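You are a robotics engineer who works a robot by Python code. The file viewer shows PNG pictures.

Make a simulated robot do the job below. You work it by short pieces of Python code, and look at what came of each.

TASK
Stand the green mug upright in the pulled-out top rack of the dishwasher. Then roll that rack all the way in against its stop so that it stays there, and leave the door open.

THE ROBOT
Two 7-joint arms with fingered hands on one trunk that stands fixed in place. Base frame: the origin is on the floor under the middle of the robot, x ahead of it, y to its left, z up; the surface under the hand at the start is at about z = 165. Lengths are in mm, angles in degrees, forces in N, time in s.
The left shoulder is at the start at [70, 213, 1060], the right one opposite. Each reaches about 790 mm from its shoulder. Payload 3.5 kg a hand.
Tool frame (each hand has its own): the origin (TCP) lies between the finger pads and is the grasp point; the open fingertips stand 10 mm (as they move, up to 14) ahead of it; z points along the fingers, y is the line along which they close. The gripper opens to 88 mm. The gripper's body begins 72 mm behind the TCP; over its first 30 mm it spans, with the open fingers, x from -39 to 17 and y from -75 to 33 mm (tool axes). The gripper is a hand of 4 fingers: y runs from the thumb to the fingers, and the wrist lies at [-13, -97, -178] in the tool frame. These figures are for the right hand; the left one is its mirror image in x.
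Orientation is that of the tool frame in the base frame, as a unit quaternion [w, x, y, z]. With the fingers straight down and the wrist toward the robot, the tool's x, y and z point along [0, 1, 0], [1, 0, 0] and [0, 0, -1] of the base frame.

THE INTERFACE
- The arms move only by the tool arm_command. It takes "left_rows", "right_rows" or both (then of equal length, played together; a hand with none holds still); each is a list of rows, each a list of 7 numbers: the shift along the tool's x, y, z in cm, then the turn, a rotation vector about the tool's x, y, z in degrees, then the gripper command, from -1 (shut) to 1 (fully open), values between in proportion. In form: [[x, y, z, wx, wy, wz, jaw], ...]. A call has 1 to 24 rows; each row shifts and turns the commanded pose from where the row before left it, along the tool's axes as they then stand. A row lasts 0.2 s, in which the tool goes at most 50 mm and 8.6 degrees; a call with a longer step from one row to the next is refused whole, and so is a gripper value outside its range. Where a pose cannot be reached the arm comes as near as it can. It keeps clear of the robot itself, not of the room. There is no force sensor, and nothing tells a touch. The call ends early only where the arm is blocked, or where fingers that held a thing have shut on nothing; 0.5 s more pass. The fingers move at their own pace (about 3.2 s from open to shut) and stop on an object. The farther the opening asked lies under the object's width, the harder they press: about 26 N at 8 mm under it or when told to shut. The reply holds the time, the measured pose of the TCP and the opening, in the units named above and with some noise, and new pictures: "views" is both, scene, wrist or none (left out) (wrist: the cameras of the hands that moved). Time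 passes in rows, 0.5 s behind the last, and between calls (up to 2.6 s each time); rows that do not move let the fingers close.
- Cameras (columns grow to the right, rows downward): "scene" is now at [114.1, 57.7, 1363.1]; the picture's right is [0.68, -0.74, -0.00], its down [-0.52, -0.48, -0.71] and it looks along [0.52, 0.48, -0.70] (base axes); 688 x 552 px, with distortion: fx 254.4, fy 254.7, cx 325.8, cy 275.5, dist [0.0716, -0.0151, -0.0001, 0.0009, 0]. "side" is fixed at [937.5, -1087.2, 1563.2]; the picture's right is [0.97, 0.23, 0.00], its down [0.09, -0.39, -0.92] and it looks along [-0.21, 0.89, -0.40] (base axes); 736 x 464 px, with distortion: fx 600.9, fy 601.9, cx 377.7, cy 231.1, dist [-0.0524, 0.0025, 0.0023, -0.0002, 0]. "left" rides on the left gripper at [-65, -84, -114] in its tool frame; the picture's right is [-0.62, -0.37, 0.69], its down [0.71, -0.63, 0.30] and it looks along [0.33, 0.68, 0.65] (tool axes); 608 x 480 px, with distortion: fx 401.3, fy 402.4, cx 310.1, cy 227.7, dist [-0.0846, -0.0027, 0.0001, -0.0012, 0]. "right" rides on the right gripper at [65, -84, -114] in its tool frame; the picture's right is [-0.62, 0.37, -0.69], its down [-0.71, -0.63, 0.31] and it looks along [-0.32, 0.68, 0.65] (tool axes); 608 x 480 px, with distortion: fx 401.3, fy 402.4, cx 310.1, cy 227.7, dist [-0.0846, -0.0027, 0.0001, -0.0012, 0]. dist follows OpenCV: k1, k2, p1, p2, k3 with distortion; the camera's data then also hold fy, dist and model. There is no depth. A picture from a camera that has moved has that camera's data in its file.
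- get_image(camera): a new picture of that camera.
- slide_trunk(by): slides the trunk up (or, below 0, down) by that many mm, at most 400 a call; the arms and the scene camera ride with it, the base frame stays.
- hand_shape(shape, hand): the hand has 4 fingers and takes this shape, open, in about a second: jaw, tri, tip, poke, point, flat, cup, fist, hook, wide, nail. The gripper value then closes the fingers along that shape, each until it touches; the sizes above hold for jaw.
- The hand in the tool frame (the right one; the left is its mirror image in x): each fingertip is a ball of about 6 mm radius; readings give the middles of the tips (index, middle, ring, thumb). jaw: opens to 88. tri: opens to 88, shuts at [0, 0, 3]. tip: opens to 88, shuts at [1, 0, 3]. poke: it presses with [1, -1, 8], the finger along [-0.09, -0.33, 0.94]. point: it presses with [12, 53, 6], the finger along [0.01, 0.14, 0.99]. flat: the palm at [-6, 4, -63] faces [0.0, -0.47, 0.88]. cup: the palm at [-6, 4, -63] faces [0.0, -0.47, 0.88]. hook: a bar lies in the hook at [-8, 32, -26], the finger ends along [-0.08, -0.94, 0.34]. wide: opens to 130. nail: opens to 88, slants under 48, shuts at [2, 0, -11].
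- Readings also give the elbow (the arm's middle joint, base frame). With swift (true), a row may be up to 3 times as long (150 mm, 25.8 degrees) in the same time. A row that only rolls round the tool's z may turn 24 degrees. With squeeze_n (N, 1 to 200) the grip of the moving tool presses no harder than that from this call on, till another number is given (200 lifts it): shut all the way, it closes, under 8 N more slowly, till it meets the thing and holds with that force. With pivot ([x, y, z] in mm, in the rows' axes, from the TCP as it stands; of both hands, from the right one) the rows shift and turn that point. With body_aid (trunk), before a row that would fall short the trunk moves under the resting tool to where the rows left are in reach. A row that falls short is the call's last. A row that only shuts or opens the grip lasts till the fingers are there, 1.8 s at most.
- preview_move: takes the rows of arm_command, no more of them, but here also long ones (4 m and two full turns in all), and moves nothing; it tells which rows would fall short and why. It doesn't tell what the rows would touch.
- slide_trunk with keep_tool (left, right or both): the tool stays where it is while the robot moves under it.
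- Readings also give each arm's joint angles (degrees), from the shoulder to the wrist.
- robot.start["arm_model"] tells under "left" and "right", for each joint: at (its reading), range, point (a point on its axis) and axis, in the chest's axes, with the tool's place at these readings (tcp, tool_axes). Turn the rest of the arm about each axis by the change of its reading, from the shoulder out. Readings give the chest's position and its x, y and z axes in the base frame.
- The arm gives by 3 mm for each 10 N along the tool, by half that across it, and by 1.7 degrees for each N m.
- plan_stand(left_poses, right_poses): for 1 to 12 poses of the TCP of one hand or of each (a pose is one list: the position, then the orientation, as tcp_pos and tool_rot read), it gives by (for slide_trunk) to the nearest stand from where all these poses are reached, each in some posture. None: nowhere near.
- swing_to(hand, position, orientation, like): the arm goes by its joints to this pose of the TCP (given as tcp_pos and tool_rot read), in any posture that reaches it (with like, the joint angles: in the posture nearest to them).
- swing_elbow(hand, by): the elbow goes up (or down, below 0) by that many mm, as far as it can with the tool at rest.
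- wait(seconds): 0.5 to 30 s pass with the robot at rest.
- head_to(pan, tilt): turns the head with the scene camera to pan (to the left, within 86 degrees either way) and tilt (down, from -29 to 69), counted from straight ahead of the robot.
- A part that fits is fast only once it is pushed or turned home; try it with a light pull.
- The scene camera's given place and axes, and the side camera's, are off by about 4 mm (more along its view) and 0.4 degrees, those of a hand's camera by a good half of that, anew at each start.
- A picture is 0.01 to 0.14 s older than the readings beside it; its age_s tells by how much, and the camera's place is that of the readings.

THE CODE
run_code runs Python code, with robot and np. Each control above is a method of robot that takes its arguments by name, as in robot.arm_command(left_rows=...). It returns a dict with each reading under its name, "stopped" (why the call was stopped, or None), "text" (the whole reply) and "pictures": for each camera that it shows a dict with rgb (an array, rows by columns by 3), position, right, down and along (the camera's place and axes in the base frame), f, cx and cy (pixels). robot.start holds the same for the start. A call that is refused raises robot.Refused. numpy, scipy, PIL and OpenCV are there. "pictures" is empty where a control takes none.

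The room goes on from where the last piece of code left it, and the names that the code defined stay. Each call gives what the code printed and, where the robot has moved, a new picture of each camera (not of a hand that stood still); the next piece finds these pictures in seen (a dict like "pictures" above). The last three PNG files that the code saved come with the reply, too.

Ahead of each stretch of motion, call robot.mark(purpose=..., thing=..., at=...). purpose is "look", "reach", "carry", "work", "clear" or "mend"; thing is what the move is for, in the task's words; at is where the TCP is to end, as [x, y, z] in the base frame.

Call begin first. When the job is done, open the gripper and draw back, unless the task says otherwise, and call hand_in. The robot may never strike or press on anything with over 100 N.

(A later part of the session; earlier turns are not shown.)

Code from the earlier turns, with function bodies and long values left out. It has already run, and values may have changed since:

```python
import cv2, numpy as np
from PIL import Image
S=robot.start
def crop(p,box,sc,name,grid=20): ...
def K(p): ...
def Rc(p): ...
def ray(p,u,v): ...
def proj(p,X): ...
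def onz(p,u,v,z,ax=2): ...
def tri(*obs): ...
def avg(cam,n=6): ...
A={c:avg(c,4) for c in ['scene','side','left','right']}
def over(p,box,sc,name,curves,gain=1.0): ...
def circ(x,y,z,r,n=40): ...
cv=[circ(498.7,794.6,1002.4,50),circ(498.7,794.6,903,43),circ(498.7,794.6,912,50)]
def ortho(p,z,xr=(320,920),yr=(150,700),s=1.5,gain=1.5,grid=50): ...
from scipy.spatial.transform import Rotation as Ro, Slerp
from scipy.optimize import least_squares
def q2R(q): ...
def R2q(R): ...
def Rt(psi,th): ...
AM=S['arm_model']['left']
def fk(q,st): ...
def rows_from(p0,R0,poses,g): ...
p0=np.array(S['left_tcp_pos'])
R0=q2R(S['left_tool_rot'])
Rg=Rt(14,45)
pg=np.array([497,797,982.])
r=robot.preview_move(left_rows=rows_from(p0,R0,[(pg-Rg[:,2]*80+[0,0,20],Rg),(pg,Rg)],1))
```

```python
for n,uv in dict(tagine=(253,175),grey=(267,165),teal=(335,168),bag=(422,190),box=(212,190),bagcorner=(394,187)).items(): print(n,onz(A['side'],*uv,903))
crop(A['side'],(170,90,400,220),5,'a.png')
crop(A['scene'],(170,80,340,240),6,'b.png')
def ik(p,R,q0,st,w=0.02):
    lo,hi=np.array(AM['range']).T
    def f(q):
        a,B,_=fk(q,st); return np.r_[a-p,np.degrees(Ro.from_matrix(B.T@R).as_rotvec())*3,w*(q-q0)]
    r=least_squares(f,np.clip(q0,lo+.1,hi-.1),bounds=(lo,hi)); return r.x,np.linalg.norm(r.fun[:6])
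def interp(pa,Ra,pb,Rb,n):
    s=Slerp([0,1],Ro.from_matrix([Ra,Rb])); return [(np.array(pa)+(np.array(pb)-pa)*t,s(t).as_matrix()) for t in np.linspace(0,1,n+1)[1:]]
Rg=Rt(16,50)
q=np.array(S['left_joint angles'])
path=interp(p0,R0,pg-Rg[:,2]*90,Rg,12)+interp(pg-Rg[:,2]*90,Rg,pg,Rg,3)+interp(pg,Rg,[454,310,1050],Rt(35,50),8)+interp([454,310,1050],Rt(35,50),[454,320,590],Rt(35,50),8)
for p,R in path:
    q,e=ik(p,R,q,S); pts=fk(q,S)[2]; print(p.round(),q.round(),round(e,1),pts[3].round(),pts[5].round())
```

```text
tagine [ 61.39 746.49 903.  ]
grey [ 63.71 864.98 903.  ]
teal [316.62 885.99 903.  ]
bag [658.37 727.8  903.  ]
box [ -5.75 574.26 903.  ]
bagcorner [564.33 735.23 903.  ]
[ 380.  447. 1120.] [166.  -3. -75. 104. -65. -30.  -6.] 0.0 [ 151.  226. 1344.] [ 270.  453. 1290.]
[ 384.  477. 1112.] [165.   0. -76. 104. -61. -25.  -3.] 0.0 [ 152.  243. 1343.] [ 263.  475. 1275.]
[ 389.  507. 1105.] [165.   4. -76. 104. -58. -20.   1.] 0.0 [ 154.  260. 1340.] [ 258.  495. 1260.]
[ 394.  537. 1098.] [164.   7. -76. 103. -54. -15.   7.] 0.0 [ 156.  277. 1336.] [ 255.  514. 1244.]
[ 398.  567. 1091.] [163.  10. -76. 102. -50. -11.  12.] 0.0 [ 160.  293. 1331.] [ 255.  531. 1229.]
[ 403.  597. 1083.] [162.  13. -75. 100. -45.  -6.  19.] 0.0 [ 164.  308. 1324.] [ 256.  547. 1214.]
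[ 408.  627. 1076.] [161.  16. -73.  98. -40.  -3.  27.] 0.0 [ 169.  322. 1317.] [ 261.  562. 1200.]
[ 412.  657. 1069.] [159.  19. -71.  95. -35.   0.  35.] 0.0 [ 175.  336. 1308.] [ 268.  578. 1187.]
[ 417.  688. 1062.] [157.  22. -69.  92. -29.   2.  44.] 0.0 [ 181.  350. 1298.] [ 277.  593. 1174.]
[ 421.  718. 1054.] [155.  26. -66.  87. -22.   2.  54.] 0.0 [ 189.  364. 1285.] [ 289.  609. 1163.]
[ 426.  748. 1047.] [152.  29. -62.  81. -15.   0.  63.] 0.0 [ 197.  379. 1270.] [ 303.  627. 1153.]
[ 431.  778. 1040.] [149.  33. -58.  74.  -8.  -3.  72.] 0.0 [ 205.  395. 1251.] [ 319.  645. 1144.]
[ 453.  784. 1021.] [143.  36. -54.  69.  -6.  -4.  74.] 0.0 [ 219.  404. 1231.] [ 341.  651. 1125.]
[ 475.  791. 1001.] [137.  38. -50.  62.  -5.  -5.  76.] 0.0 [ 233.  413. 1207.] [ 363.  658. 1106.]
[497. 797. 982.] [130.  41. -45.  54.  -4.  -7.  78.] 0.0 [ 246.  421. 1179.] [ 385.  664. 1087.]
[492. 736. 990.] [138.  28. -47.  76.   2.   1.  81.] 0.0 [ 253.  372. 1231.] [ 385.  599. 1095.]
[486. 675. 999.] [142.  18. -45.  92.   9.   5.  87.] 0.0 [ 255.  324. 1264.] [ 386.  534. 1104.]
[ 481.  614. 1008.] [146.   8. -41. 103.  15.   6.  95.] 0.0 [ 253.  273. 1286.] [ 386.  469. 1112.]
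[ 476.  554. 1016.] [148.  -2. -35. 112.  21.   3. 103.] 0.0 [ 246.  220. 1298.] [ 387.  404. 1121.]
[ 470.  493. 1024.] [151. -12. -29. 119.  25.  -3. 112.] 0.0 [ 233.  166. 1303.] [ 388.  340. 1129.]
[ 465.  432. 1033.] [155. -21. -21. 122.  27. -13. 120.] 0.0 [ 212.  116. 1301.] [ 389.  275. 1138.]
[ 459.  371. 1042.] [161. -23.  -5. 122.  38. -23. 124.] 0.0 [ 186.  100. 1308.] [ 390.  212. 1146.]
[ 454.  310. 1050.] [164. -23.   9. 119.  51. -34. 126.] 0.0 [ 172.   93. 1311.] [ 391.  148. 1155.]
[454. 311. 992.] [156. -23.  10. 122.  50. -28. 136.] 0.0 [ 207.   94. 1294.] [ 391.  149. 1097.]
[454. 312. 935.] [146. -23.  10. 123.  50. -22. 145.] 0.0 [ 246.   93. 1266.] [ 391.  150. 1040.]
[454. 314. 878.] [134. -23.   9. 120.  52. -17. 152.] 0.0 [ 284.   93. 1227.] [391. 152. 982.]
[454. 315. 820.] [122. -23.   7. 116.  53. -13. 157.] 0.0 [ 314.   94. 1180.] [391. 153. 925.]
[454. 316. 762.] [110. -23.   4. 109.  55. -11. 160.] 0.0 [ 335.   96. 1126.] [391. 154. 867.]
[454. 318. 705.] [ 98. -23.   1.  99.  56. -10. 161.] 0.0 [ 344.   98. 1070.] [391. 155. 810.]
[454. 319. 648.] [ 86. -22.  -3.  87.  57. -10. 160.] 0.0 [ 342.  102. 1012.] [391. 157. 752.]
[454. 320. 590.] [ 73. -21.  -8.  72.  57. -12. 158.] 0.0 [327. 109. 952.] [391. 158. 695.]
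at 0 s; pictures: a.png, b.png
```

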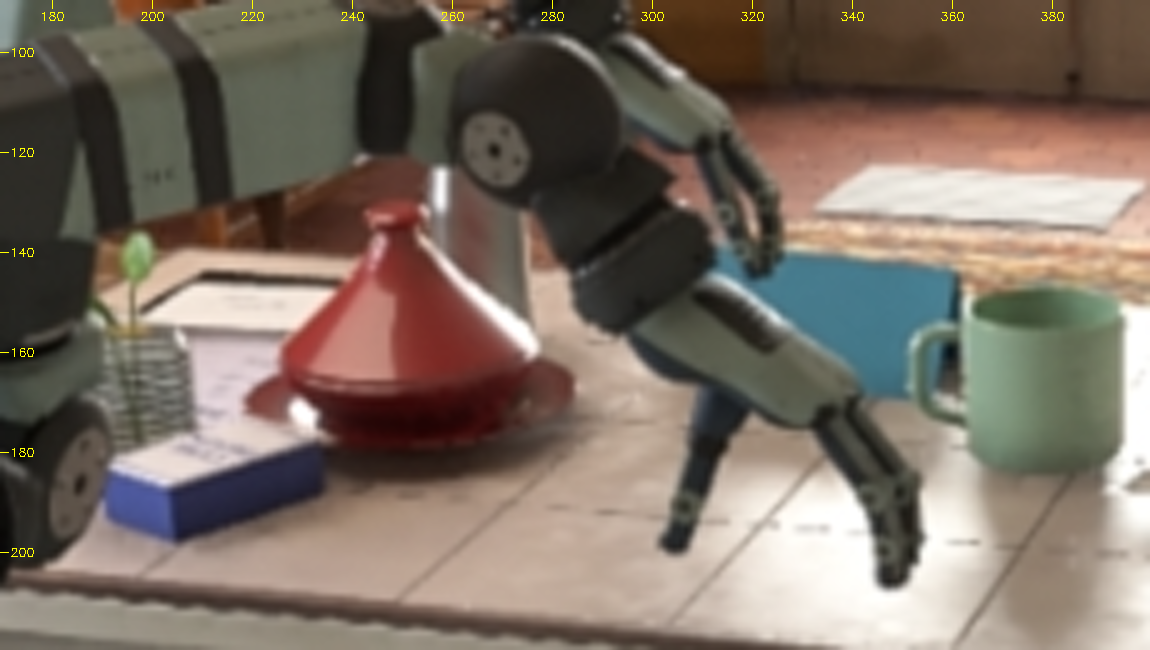

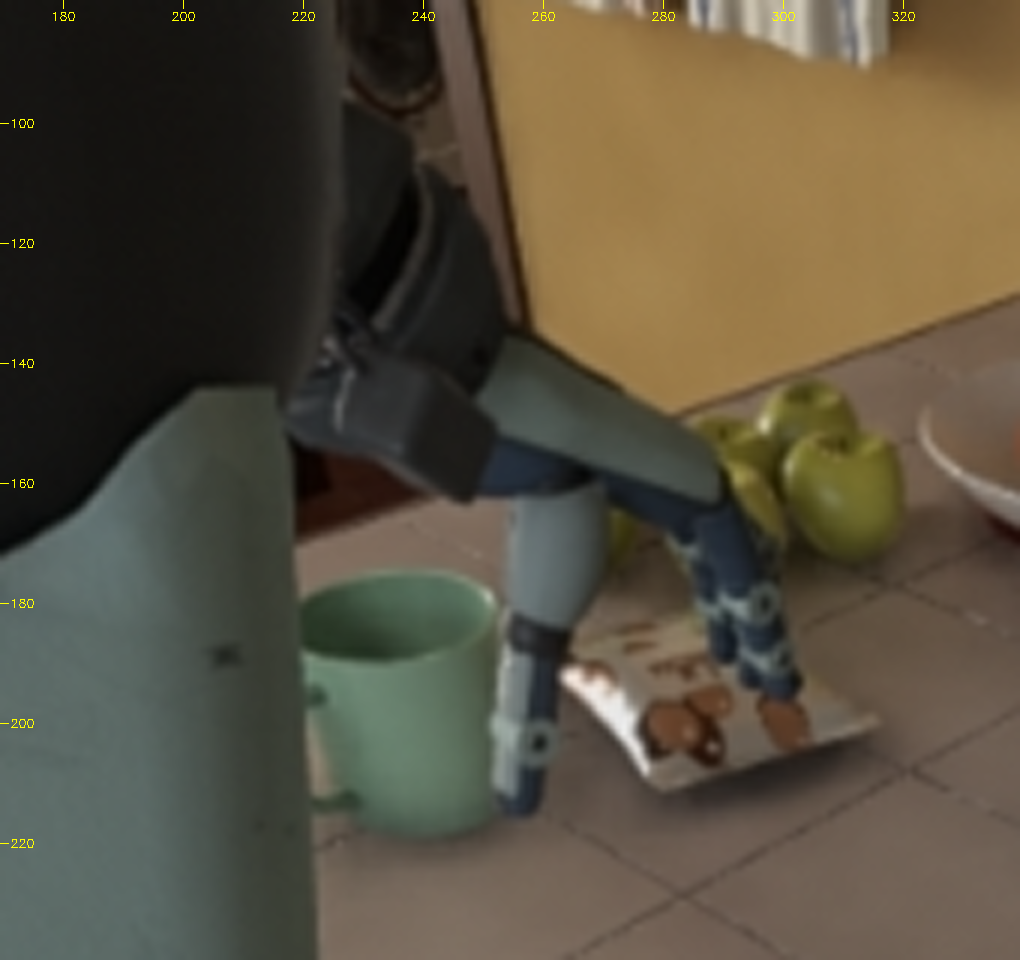

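```python
from scipy.interpolate import PchipInterpolator
cur={'p':p0.copy(),'R':R0.copy()}
def prof(n,ramp=2.0):
    k=np.arange(n)+.5; v=np.minimum(1,np.minimum((k+.3)/ramp,(n-k+.3)/ramp)); return np.cumsum(v)/v.sum()
def bez(ctrl,Ra,Rb,n,rot=(0,1),ramp=2.0):
    from math import comb
    C=np.array(ctrl,float);m=len(C)-1;t=np.linspace(0,1,400)[:,None]
    X=sum(comb(m,i)*t**i*(1-t)**(m-i)*C[i] for i in range(m+1))
    s=np.r_[0,np.cumsum(np.linalg.norm(np.diff(X,axis=0),axis=1))];s/=max(s[-1],1e-9)
    sl=Slerp([0,1],Ro.from_matrix([Ra,Rb]))
    return [(np.array([np.interp(u,s,X[:,j]) for j in range(3)]),sl(np.clip((u-rot[0])/(rot[1]-rot[0]),0,1)).as_matrix()) for u in prof(n,ramp)]
def show(r):
    for k in ['stopped','t','left_tcp_pos','left_tool_rot','left_grip_width','left_fingertips','left_joint angles','left_elbow','chest position']: print(k,r.get(k))
def chk(rows):
    a=np.array(rows); print(len(rows),'rows; max step',np.linalg.norm(a[:,:3],axis=1).max()*10,np.linalg.norm(a[:,3:6],axis=1).max())
def go(poses,g,**kw):
    global last
    rows=rows_from(cur['p'],cur['R'],poses,g); chk(rows)
    r=robot.arm_command(left_rows=rows,**kw); last=r
    cur['p'],cur['R']=np.array(poses[-1][0],float),poses[-1][1]
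    show(r); print('err',np.array(r['left_tcp_pos'])-cur['p'],np.degrees(Ro.from_matrix(cur['R'].T@q2R(r['left_tool_rot'])).as_rotvec()))
    return r
Rg=Rt(14,50); pg=np.array([497,797,982.]); pre=pg-Rg[:,2]*95
poses=bez([p0,[380,700,1110],pre],R0,Rg,16)
rows=rows_from(p0,R0,poses,1); chk(rows)
pv=robot.preview_move(left_rows=rows); print(pv['text'])
if 'every row is in reach' in pv['text']:
    robot.mark(purpose='reach',thing='green mug',at=pg.tolist())
    r=robot.hand_shape(shape='wide',hand='left'); show(r)
    r=go(poses,1); print(r['text'])
```

```text
16 rows; max step 26.212862012043775 7.6874955492908486
every row is in reach
left fingertips at the last pose, as now bent (base frame): [[417.0, 827.0, 1047.0], [409.0, 826.0, 1035.0], [398.0, 823.0, 1026.0], [437.0, 730.0, 1043.0]]
stopped None
t 0.9
left_tcp_pos [374.7, 416.4, 1127.1]
left_tool_rot [0.0, 0.707, 0.707, 0.0]
left_grip_width 126.2
left_fingertips [[-4.7, 69.8, -10.8], [8.8, 68.4, -8.7], [22.6, 69.9, -12.7], [0.2, -69.8, -12.4]]
left_joint angles [166.7, -6.6, -73.6, 104.5, -68.4, -35.3, -8.9]
left_elbow [147.8, 205.8, 1347.2]
chest position [3.5, 1.8, 1058.8]
16 rows; max step 26.212862012043775 7.6874955492908486
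stopped None
t 5.2
left_tcp_pos [425.0, 776.8, 1042.2]
left_tool_rot [0.422, -0.112, 0.898, 0.052]
left_grip_width 129.7
left_fingertips [[-5.5, 71.3, -12.3], [8.5, 71.8, -10.7], [23.0, 70.7, -14.5], [0.1, -71.2, -12.6]]
left_joint angles [144.6, 30.4, -66.8, 74.6, -19.0, -0.7, 78.3]
left_elbow [220.7, 386.3, 1248.7]
chest position [2.2, 3.1, 1059.0]
err [-1.39 -2.59 -0.86] [-0.1  -0.33 -0.17]
t: 5.2
left_tcp_pos: [425.0, 776.8, 1042.2]
left_tool_rot: [0.422, -0.112, 0.898, 0.052]
left_grip_width: 129.7
left_shape: wide
left_fingertips: [[-5.5, 71.3, -12.3], [8.5, 71.8, -10.7], [23.0, 70.7, -14.5], [0.1, -71.2, -12.6]]
left_joint angles: [144.6, 30.4, -66.8, 74.6, -19.0, -0.7, 78.3]
left_elbow: [220.7, 386.3, 1248.7]
right_tcp_pos: [560.4, 45.0, 1112.8]
right_tool_rot: [0.0, 0.707, 0.707, -0.001]
right_grip_width: 87.5
right_shape: jaw
right_fingertips: [[4.8, 48.1, 2.0], [-9.1, 49.7, 2.8], [-22.9, 50.5, 0.4], [-0.6, -49.9, 1.1]]
right_joint angles: [148.4, -14.1, 46.7, 60.5, 54.7, -40.8, -10.3]
right_elbow: [233.3, -122.1, 1286.9]
left joints allow a turn about the tool's z of: [110.0, -60.0]
trunk travel left (down, up): [-623.0, 217.0]
chest position: [2.2, 3.1, 1059.0]
chest axes: [[1.0, 0.0, -0.0027], [0.0, 1.0, -0.0023], [0.0027, 0.0023, 1.0]]
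head pan, tilt: [42.6, 44.6]
at 5 s; pictures: scene, left, side
```

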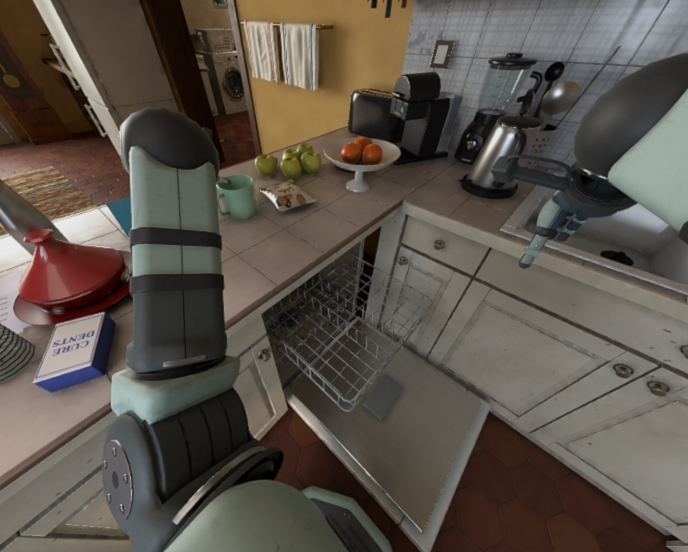

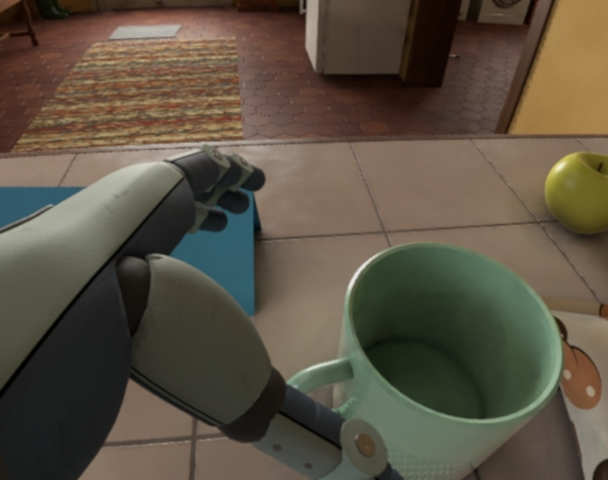

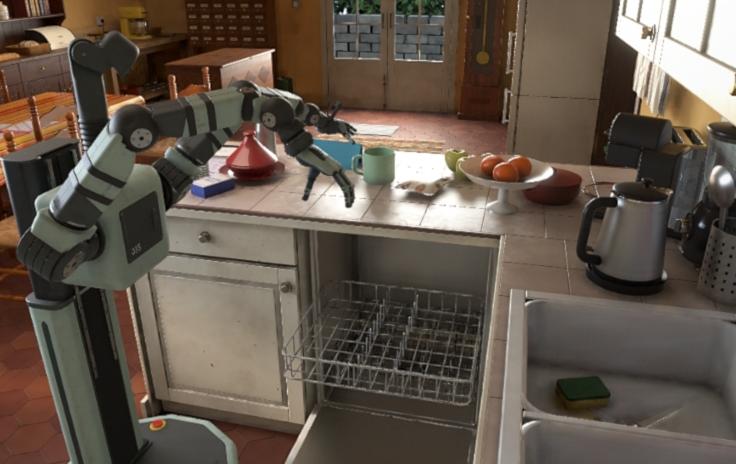

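```python
B={c:avg(c,4) for c in ['scene','side','left']}
print(B['left']['position'],B['left']['along'])
crop(B['left'],(270,220,590,480),3.5,'a.png')
crop(A['left'],(110,395,260,480),7,'b.png',10)
crop(B['side'],(290,85,410,195),8,'c.png',10)
```

```text
[ 401.5  685.5 1165.4] [ 0.12  0.73 -0.67]
at 5 s; pictures: a.png, b.png, c.png
```

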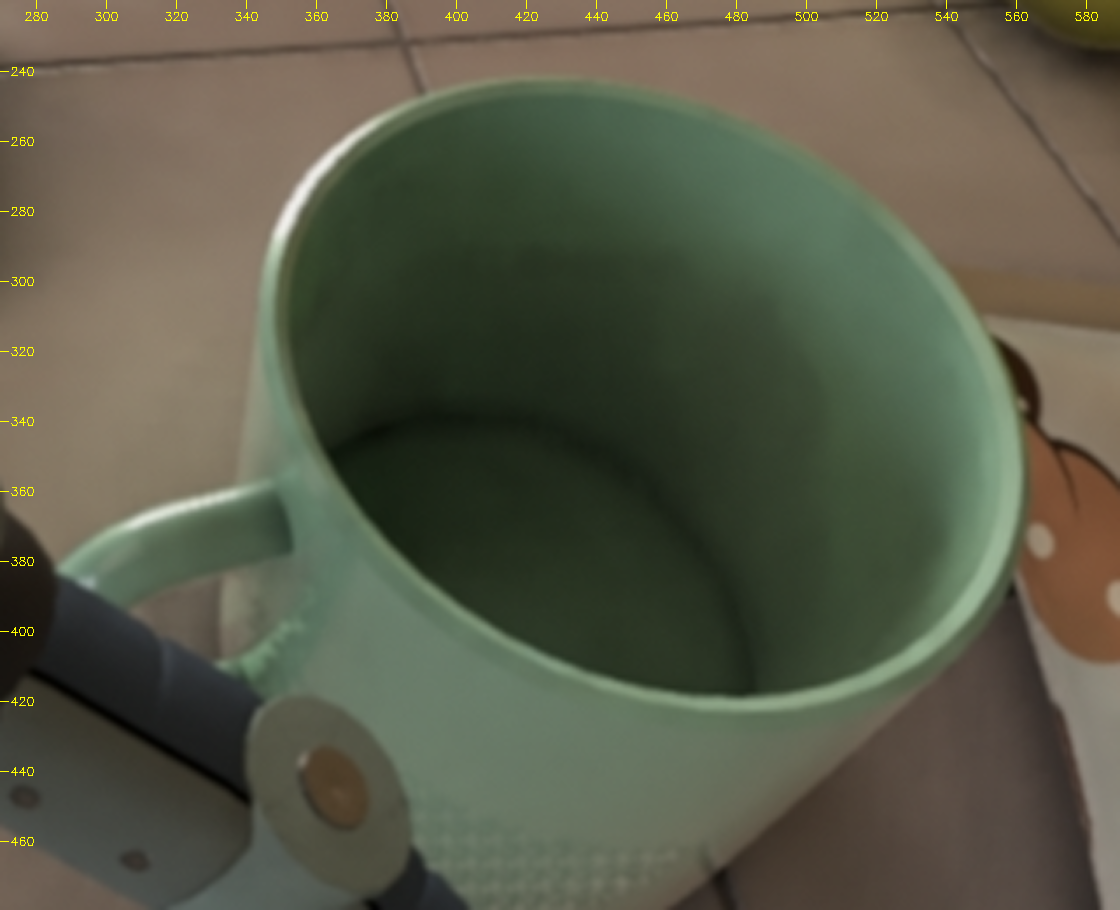

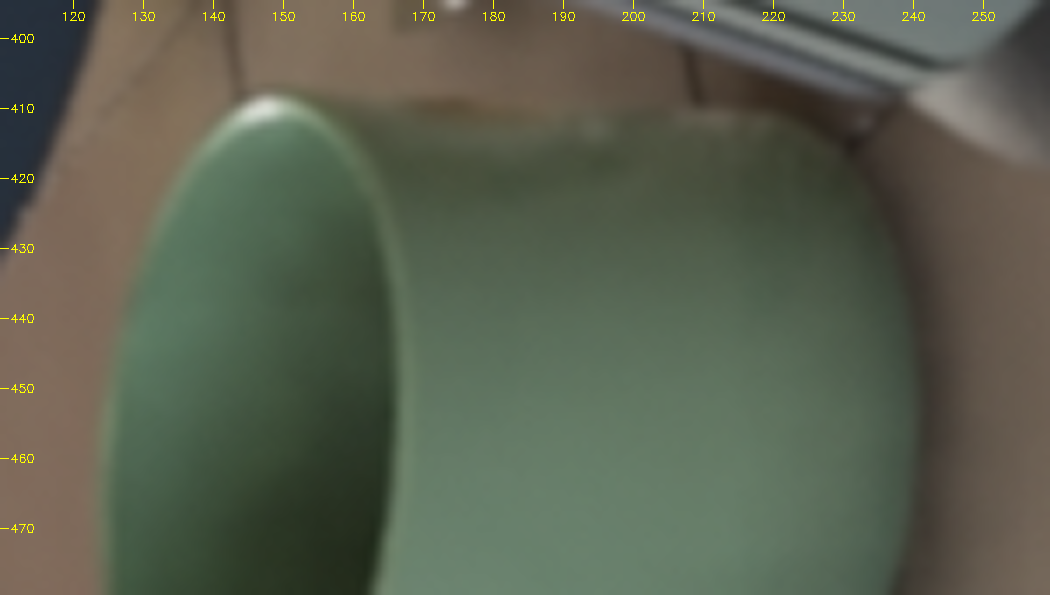

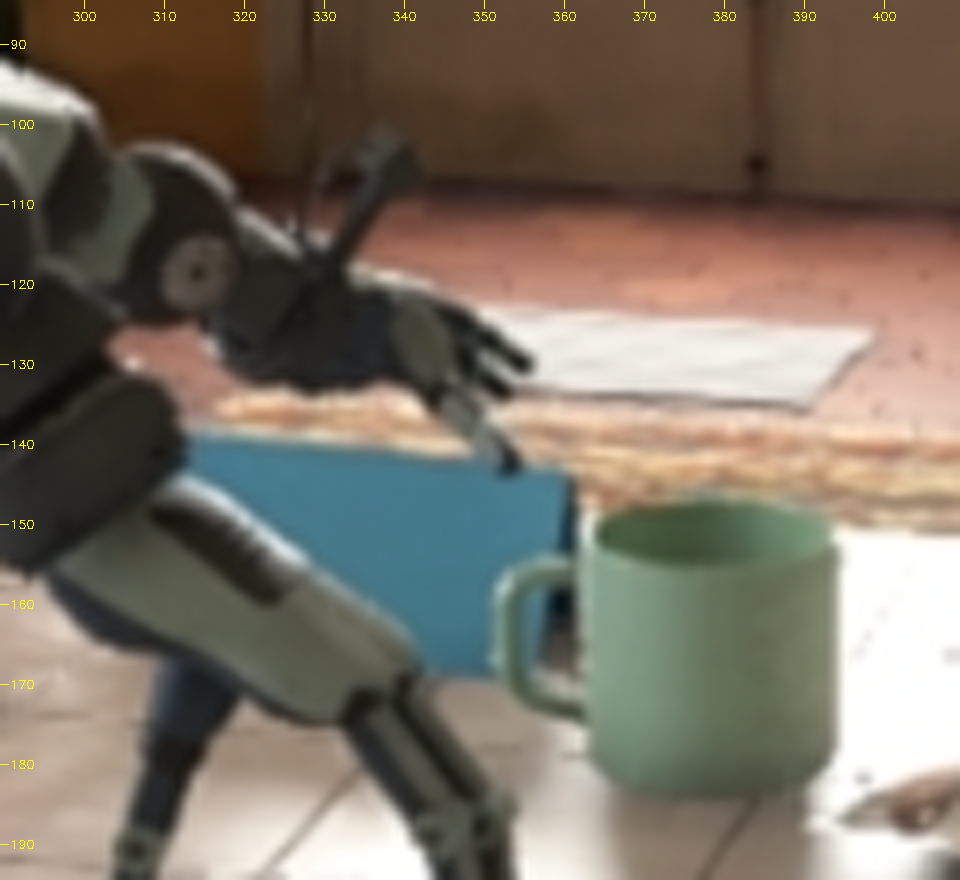

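```python
def un(pts,x0,y0,sc): return [((a+.5)/sc-.5+x0,(b+.5)/sc-.5+y0) for a,b in pts]
rimB=un([(277,300),(290,220),(345,150),(430,103),(550,84),(680,105),(800,157),(910,243),(985,345),(1014,460),(990,570),(920,652),(830,695),(720,706),(600,685),(480,628),(380,540),(310,430)],270,220,3.5)
rimA=un([(108,480),(118,370),(150,250),(200,155),(265,104),(330,130),(380,220),(402,350),(398,470),(378,585)],110,395,7)
sideB=un([(245,430),(230,520),(800,785),(720,858),(900,695)],270,220,3.5)
def f(x):
    r=[np.linalg.norm(onz(B['left'],u,v,x[2])[:2]-x[:2])-x[3] for u,v in rimB]
    r+=[.5*(np.linalg.norm(onz(A['left'],u,v,x[2])[:2]-x[:2])-x[3]) for u,v in rimA]
    return r
s=least_squares(f,[497,797,1002,49]);print(s.x,s.fun)
for z in (998,1002,1006):
    s2=least_squares(lambda x:f([x[0],x[1],z,x[2]])[:len(rimB)],[497,797,49]);
    rr=[]
    for u,v in sideB:
        o,d=ray(B['left'],u,v);n=np.array([-d[1],d[0]]);n/=np.linalg.norm(n);rr.append(n@(s2.x[:2]-o[:2]))
    print(z,s2.x,np.array(rr))
# counter tile lines seen from both hand-camera places
for z in (897,900,903,906):
    print(z,[onz(B['left'],*uv,z)[:2] for uv in [(193,437),(384,232),(352,148)]],[onz(A['left'],*uv,z)[:2] for uv in [(512,400),(455,440),(398,249),(320,326)]])
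a=ortho(A['left'],900,(330,730),(400,1000),1.5); b=ortho(B['left'],900,(330,730),(400,1000),1.5)
Image.fromarray(np.hstack([a,b])).save('a.png')
```

```text
[ 488.26  786.43 1010.9    49.9 ] [ 0.06  0.99  0.64  0.13 -0.33 -1.05 -1.19 -0.97 -0.28 -0.34 -0.41 -0.28 -0.09 -0.09  0.01 -0.1  -0.59 -0.95  0.58  1.28  1.6   1.7   1.66  1.
  0.93  0.78  0.28 -0.14]
998 [495.09 794.86  53.76] [-55.31 -55.45  54.42  53.8   55.34]
1002 [492.85 792.25  52.47] [-53.98 -54.13  53.12  52.52  54.01]
1006 [490.61 789.64  51.19] [-52.66 -52.8   51.82  51.23  52.69]
897 [array([348.17, 788.57]), array([521.12, 967.01]), array([ 521.99, 1128.  ])] [array([353.18, 445.45]), array([354.45, 504.34]), array([528.55, 445.12]), array([530.25, 573.68])]
900 [array([348.77, 787.42]), array([519.79, 963.86]), array([ 520.64, 1123.05])] [array([352.64, 444.63]), array([353.91, 503.01]), array([526.48, 444.3 ]), array([528.17, 571.73])]
903 [array([349.36, 786.27]), array([518.45, 960.72]), array([ 519.3, 1118.1])] [array([352.11, 443.8 ]), array([353.36, 501.67]), array([524.41, 443.48]), array([526.08, 569.79])]
906 [array([349.96, 785.11]), array([517.11, 957.57]), array([ 517.95, 1113.16])] [array([351.57, 442.98]), array([352.81, 500.33]), array([522.35, 442.66]), array([524.  , 567.85])]
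at 5 s; pictures: a.png
```

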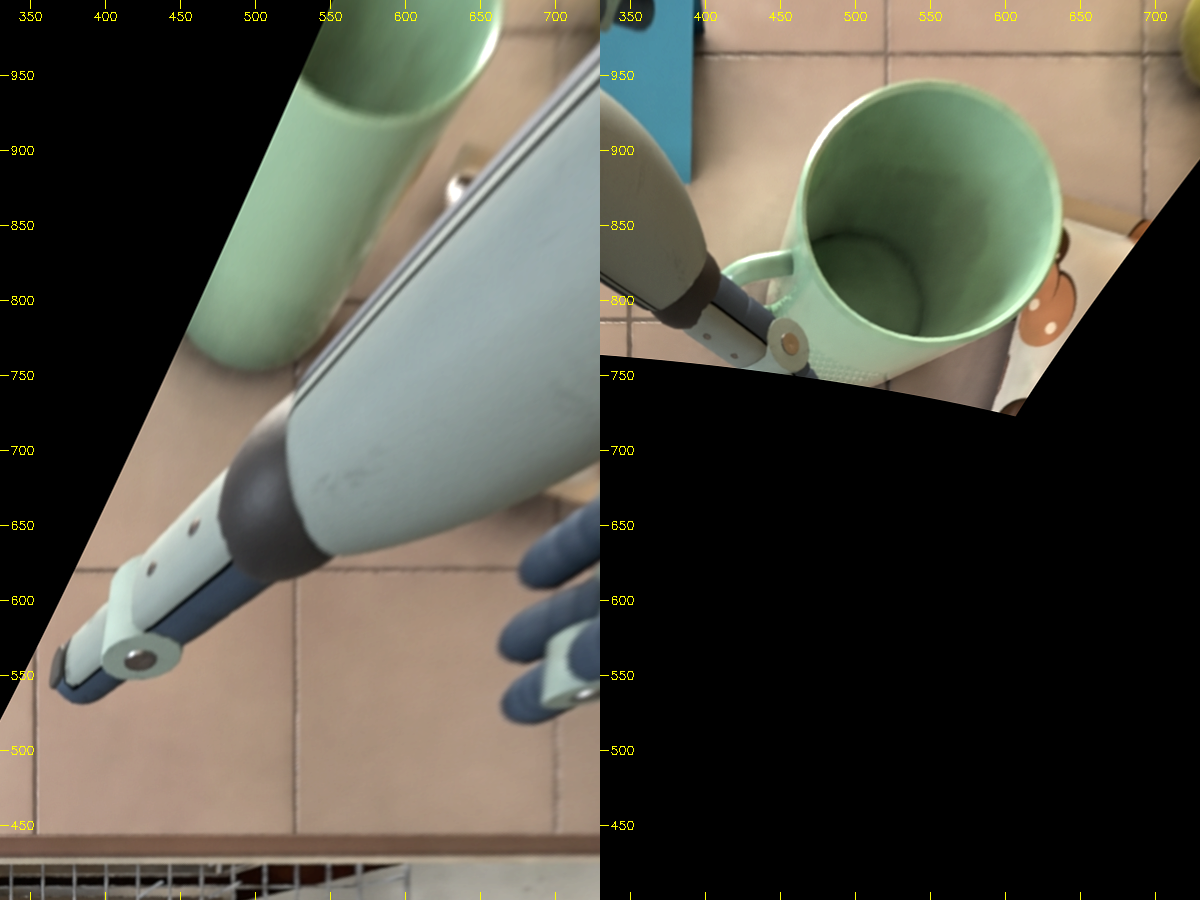

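```python
def balls(p,st,hand='left'):
    R=q2R(st[hand+'_tool_rot']);out=[]
    for t in st[hand+'_fingertips']:
        c=np.array(st[hand+'_tcp_pos'])+R@t; d=c-p['position'];d/=np.linalg.norm(d);a=np.cross(d,[0,0,1]);a/=np.linalg.norm(a);b=np.cross(d,a)
        k=np.linspace(0,2*np.pi,30)[:,None];out.append(c+6*(np.cos(k)*a+np.sin(k)*b))
    return out
stB=last
a=over(A['left'],(220,185,320,285),5,None,balls(A['left'],S),1.4)
b=over(A['left'],(340,380,440,480),5,None,balls(A['left'],S),1.4)
c=over(B['left'],(185,145,285,245),5,None,balls(B['left'],stB),1.4)
d=over(B['left'],(340,380,440,480),5,None,balls(B['left'],stB),1.4)
Image.fromarray(np.vstack([np.hstack([a,b]),np.hstack([c,d])])).save('a.png')
a=ortho(B['scene'],900,(300,950),(400,1150),1.2); b=ortho(B['side'],900,(300,950),(400,1150),1.2,1.0)
Image.fromarray(np.hstack([a,b])).save('b.png')
a=over(B['side'],(320,105,410,195),7,None,balls(B['side'],stB)+[circ(492.85,792.25,1002,52.5)])
b=over(B['scene'],(190,145,280,235),7,None,balls(B['scene'],stB)+[circ(492.85,792.25,1002,52.5)])
Image.fromarray(np.hstack([a,b])).save('c.png')
```

```text
at 5 s; pictures: a.png, b.png, c.png
```

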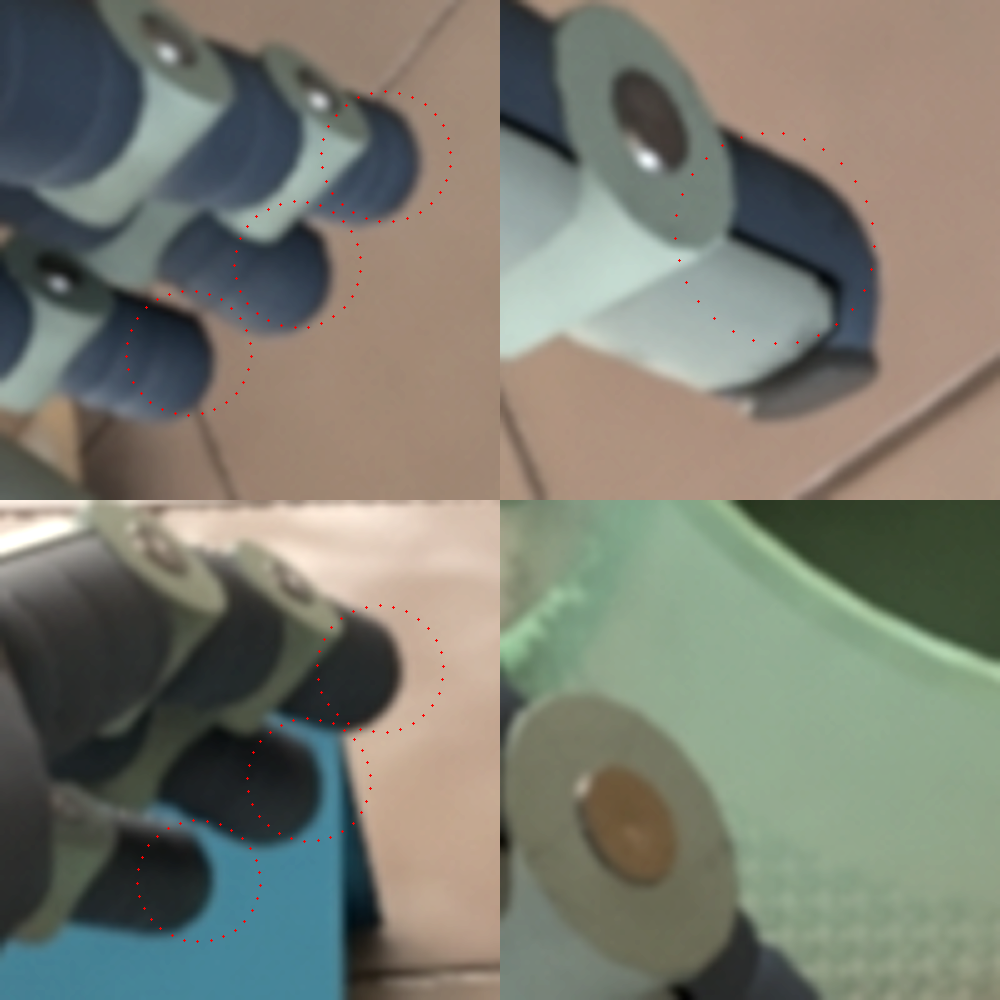

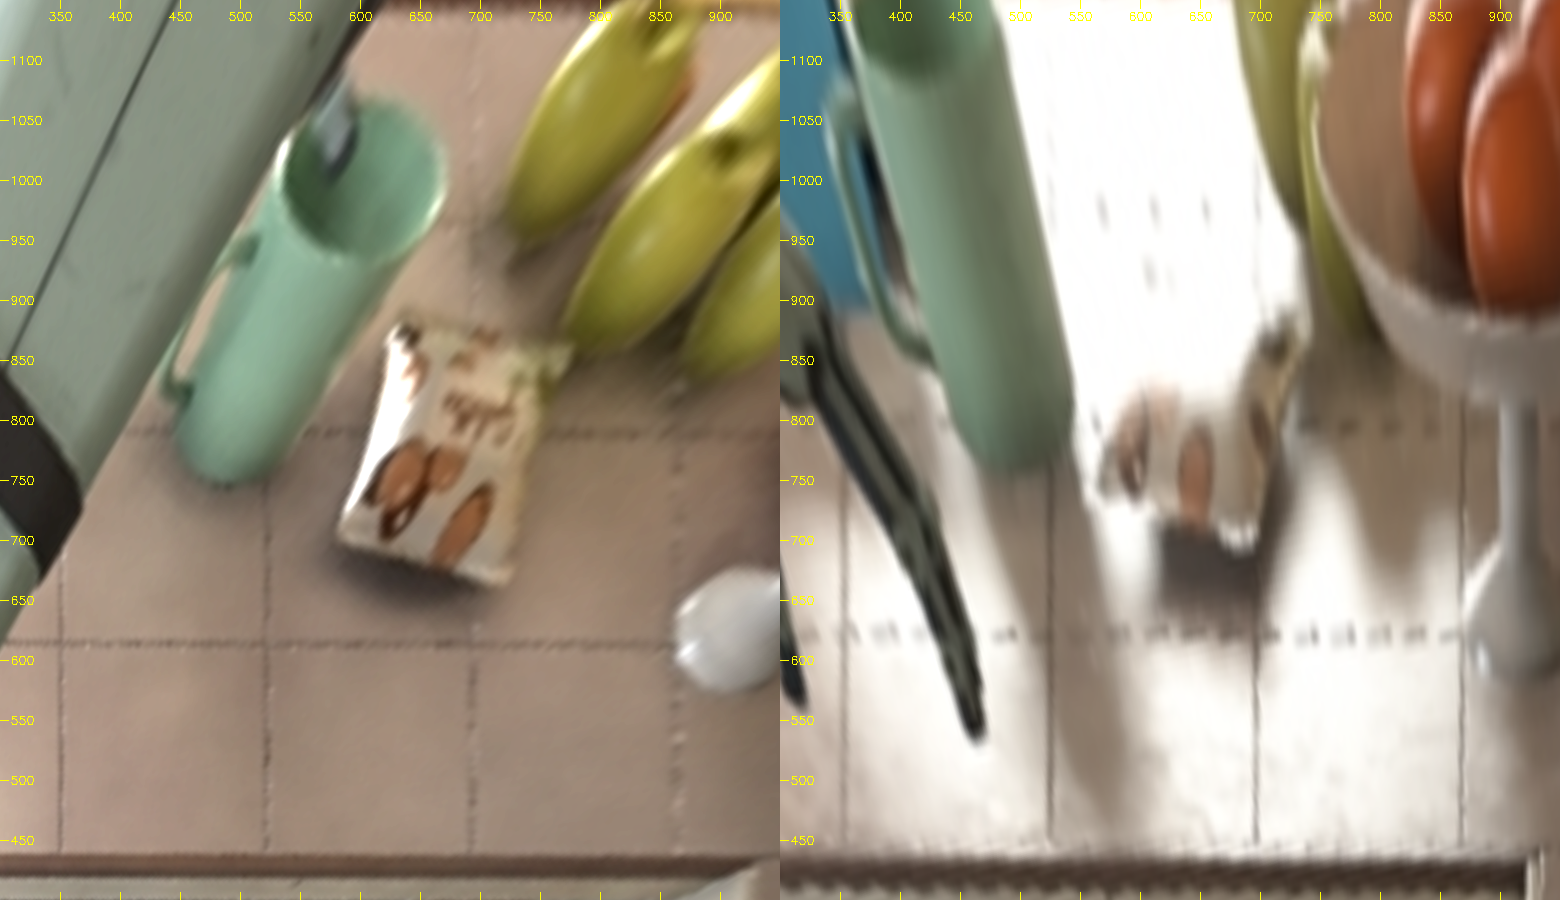

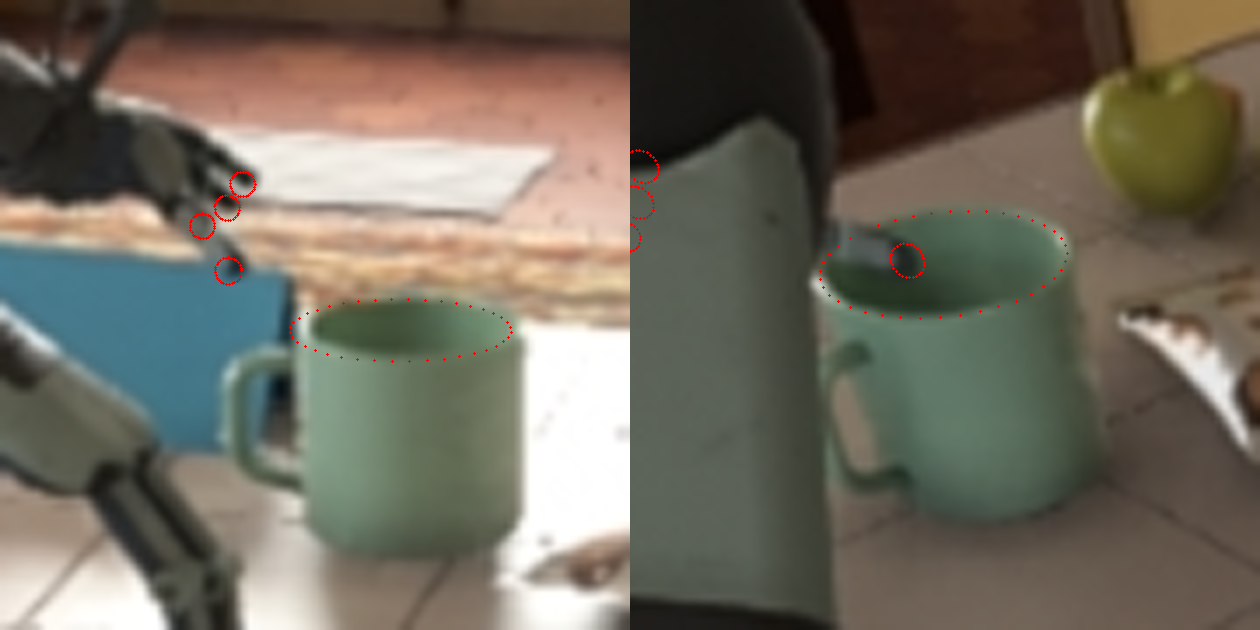

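```python
from scipy.ndimage import map_coordinates, gaussian_filter1d
def lineobs(p,ax,c,a0,a1,z,sign,win=10):
    # line with coordinate[ax]==c, running a0..a1 on the other horizontal axis
    g=p['rgb'].astype(float).mean(2); cs=np.arange(c-win-8,c+win+8.01,.25); al=np.linspace(a0,a1,25)
    W=np.zeros((len(cs),25,3));W[:,:,ax]=cs[:,None];W[:,:,1-ax]=al[None];W[:,:,2]=z
    uv=proj(p,W.reshape(-1,3)); I=map_coordinates(g,[uv[:,1],uv[:,0]],order=1).reshape(len(cs),25).mean(1)
    d=sign*(gaussian_filter1d(I,4,mode='nearest')-gaussian_filter1d(I,20,mode='nearest')); d[abs(cs-c)>win]=-99
    i=d.argmax(); return proj(p,W[i,12])[0],cs[i],d[i]
OB=[] # (cam key, picture, kind, ax, index, uv)
def add(key,p,kind,ax,idx,c,a0,a1,z,sign,thr=1.5):
    uv,cc,d=lineobs(p,ax,c,a0,a1,z,sign)
    if d>thr: OB.append((key,p,kind,ax,idx,uv))
tx=lambda i:351+172.5*i; ty=lambda j:617+175*j
for key,p,segs in [('left',A['left'],[(0,0,450,500),(0,0,500,545),(0,1,450,520),(0,1,520,600),(0,2,450,510),(1,0,535,600),(1,0,600,660),(1,1,560,570)]),
  ('left',B['left'],[(0,0,765,782),(0,0,792,815),(0,1,970,1040),(0,1,1040,1110),(0,2,870,950),(0,2,980,1080),(1,1,332,345),(1,1,355,372),(1,2,410,500),(1,2,540,680)]),
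  ('scene',B['scene'],[(0,0,450,600),(0,1,450,600),(0,1,630,740),(0,2,450,600),(1,0,360,510),(1,0,530,680),(1,0,700,850),(1,1,770,850)]),
  ('side',B['side'],[(0,0,460,600),(0,1,460,600),(0,1,630,740),(0,2,460,600),(0,3,460,590),(1,0,530,680),(1,0,700,850)])]:
    for ax,i,a0,a1 in segs: add(key,p,'tile',ax,i,(tx,ty)[ax](i),a0,a1,900,-1)
wx=lambda i:388+45.5*i; wy=lambda j:233+60.3*j
for i in range(0,11):
    add('left',A['left'],'rack',0,i,wx(i)+3,420,455,505,1,3)
    if i>3: add('left',A['left'],'rack',0,i,wx(i)+3,300,345,505,1,3)
    if i>0 and i not in(4,6): add('scene',B['scene'],'rack',0,i,wx(i)-3,295,345,505,1,3); add('side',B['side'],'rack',0,i,wx(i)-3,360,410,505,1,3)
for j in range(1,4):
    add('left',A['left'],'rack',1,j,wy(j)+2,490,565,505,1,2);add('scene',B['scene'],'rack',1,j,wy(j)-3,440,515,505,1,2)
for j in range(2,7): add('side',B['side'],'rack',1,j,wy(j)+2,440,515,505,1,2); add('side',B['side'],'rack',1,j,wy(j)+2,760,860,505,1,2)
def corr(p,d):
    q=dict(p);R=Rc(p);q['position']=p['position']+R.T@d[:3];R2=Ro.from_rotvec(np.radians(d[3:])).as_matrix()@R
    q['right'],q['down'],q['along']=R2;return q
CK=['left','scene','side']
def res(x):
    D={k:x[6*i:6*i+6] for i,k in enumerate(CK)};g=x[18:]
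    r=list(D['left']/[2,2,3,.2,.2,.2])+list(D['scene']/[3.5,3.5,5,.35,.35,.35])+list(D['side']/[3.5,3.5,5,.35,.35,.35])
    for key,p,kind,ax,i,uv in OB:
        h=g[0:5] if kind=='tile' else g[5:10]
        X=onz(corr(p,D[key]),*uv,h[4]); r.append((X[ax]-h[2*ax]-h[2*ax+1]*i)/(2.5 if key=='side' and ax==1 else 1.2))
    for p,pts,w in [(B['left'],rimB,1/1.5),(A['left'],rimA,1/3)]:
        q=corr(p,D['left']); r+=[w*(np.linalg.norm(onz(q,u,v,g[12])[:2]-g[10:12])-g[13]) for u,v in pts]
    r+=list((proj(corr(B['side'],D['side']),g[10:13])[0]-[378.6,151.3])/.5)+list((proj(corr(A['scene'],D['scene']),g[10:13])[0]-[235.7,182])/.6)
    return np.array(r)
x0=np.r_[np.zeros(18),351,172.5,617,175,900,388,45.5,233,60.3,505,495,793,1002,52]
s=least_squares(res,x0,loss='soft_l1');print(len(OB),s.x[:18].reshape(3,6));print(s.x[18:]);print(np.sqrt(np.diag(np.linalg.inv(s.jac.T@s.jac)))[18:]);print(s.fun)
D={k:s.x[6*i:6*i+6] for i,k in enumerate(CK)}
qa,qb=corr(A['left'],D['left']),corr(B['left'],D['left'])
Image.fromarray(np.hstack([over(qa,(220,185,320,285),5,None,balls(qa,S),1.4),over(qb,(185,145,285,245),5,None,balls(qb,stB),1.4)])).save('a.png')
```

```text
72 [[ 0.59 -1.41  0.34  0.03 -0.35 -0.01]
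 [ 0.39 -2.59  1.16 -0.03  0.01  0.13]
 [-0.44  0.15  1.8  -0.02  0.09  0.17]]
[ 351.57  170.78  613.84  174.49  902.71  386.22   45.03  230.55   59.52  510.83  494.56  792.38 1003.65   52.27]
[1.07 0.67 1.54 1.01 2.6  1.44 0.17 1.89 0.52 3.68 1.75 2.14 2.69 0.62]
[ 0.29 -0.7   0.11  0.13 -1.73 -0.04  0.11 -0.74  0.23 -0.08  0.02  0.36 -0.13  0.04  0.36 -0.06  0.27  0.49 -0.15  0.1  -0.28 -0.12 -0.25  0.16
 -0.1  -0.02 -0.01  0.11  0.05  0.09  0.24 -0.01 -0.63 -0.49  0.46 -0.01 -0.33 -0.5   0.03  0.12 -0.13  0.13 -0.02  0.19  0.49  0.36 -0.05  0.18
 -0.05  0.67  0.2   0.03  0.04 -0.03 -0.3   0.03 -0.03 -0.18  0.2  -0.02 -0.26  0.15 -0.08  0.69  0.07 -0.2   0.59  0.2   0.27 -0.1  -0.11 -6.59
  0.26  0.01 -0.03 -0.03 -0.19  0.34  0.78 -0.33 -0.25 -0.03 -0.46 -0.23 -0.17  0.28 -0.28  0.48  0.01 -0.2   0.14  0.79  0.57  0.26  0.04 -0.34
 -0.36 -0.18  0.27  0.15  0.    0.02  0.1   0.07  0.13  0.05 -0.3  -0.56 -0.4  -0.15 -0.08 -0.03  0.05 -0.24 -0.1  -0.03 -0.2  -0.31 -0.02 -0.06
 -1.54  0.33]
at 5 s; pictures: a.png
```

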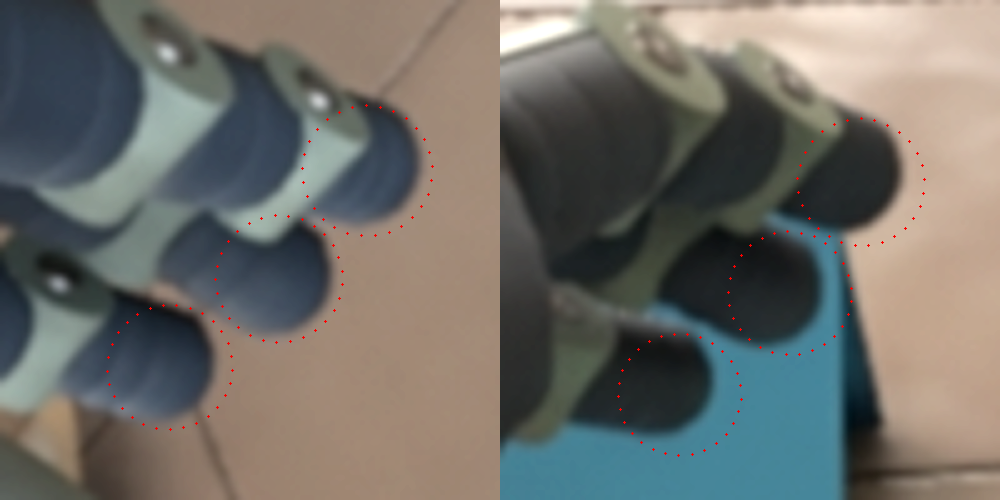

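```python
def totool(p,st,hand='left'):
    R=q2R(st[hand+'_tool_rot']);q=dict(p);q['position']=R.T@(p['position']-st[hand+'_tcp_pos'])
    for k in['right','down','along']: q[k]=R.T@p[k]
    return q
def planeview(p,xv,s=5,yr=(-100,100),zr=(-120,30),gain=1.5):
    ys=np.arange(yr[0],yr[1],1/s);zs=np.arange(zr[0],zr[1],1/s);Y,Z=np.meshgrid(ys,zs)
    W=np.c_[np.full(Y.size,xv),Y.ravel(),Z.ravel()]
    c=(W-p['position'])@Rc(p).T; x=c[:,0]/c[:,2]; y=c[:,1]/c[:,2]; r2=x*x+y*y
    k1,k2,p1,p2,k3=p['dist']; f=1+k1*r2+k2*r2**2
    u=x*f*p['f']+p['cx']; v=y*f*p['fy']+p['cy'];u[(c[:,2]<1)|(r2>2.5)]=-9
    im=cv2.remap(p['rgb'],u.reshape(Y.shape).astype(np.float32),v.reshape(Y.shape).astype(np.float32),cv2.INTER_CUBIC)
    im=np.clip(im*gain,0,255).astype(np.uint8)
    for a in range(yr[0],yr[1],20):
        cv2.putText(im,str(a),(int((a-yr[0])*s)-10,12),0,.4,(255,255,0),1)
        for b in range(zr[0],zr[1],20): cv2.circle(im,(int((a-yr[0])*s),int((b-zr[0])*s)),2,(255,0,0),-1)
    for b in range(zr[0],zr[1],20): cv2.putText(im,str(b),(4,int((b-zr[0])*s)+4),0,.4,(255,255,0),1)
    return im
Image.fromarray(planeview(totool(corr(A['side'],D['side']),S,'right'),0,gain=1.0)).save('a.png')
Image.fromarray(planeview(totool(qa,S),-2)).save('b.png')
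Image.fromarray(planeview(totool(qb,stB),-2)).save('c.png')
```

```text
at 5 s; pictures: a.png, b.png, c.png
```

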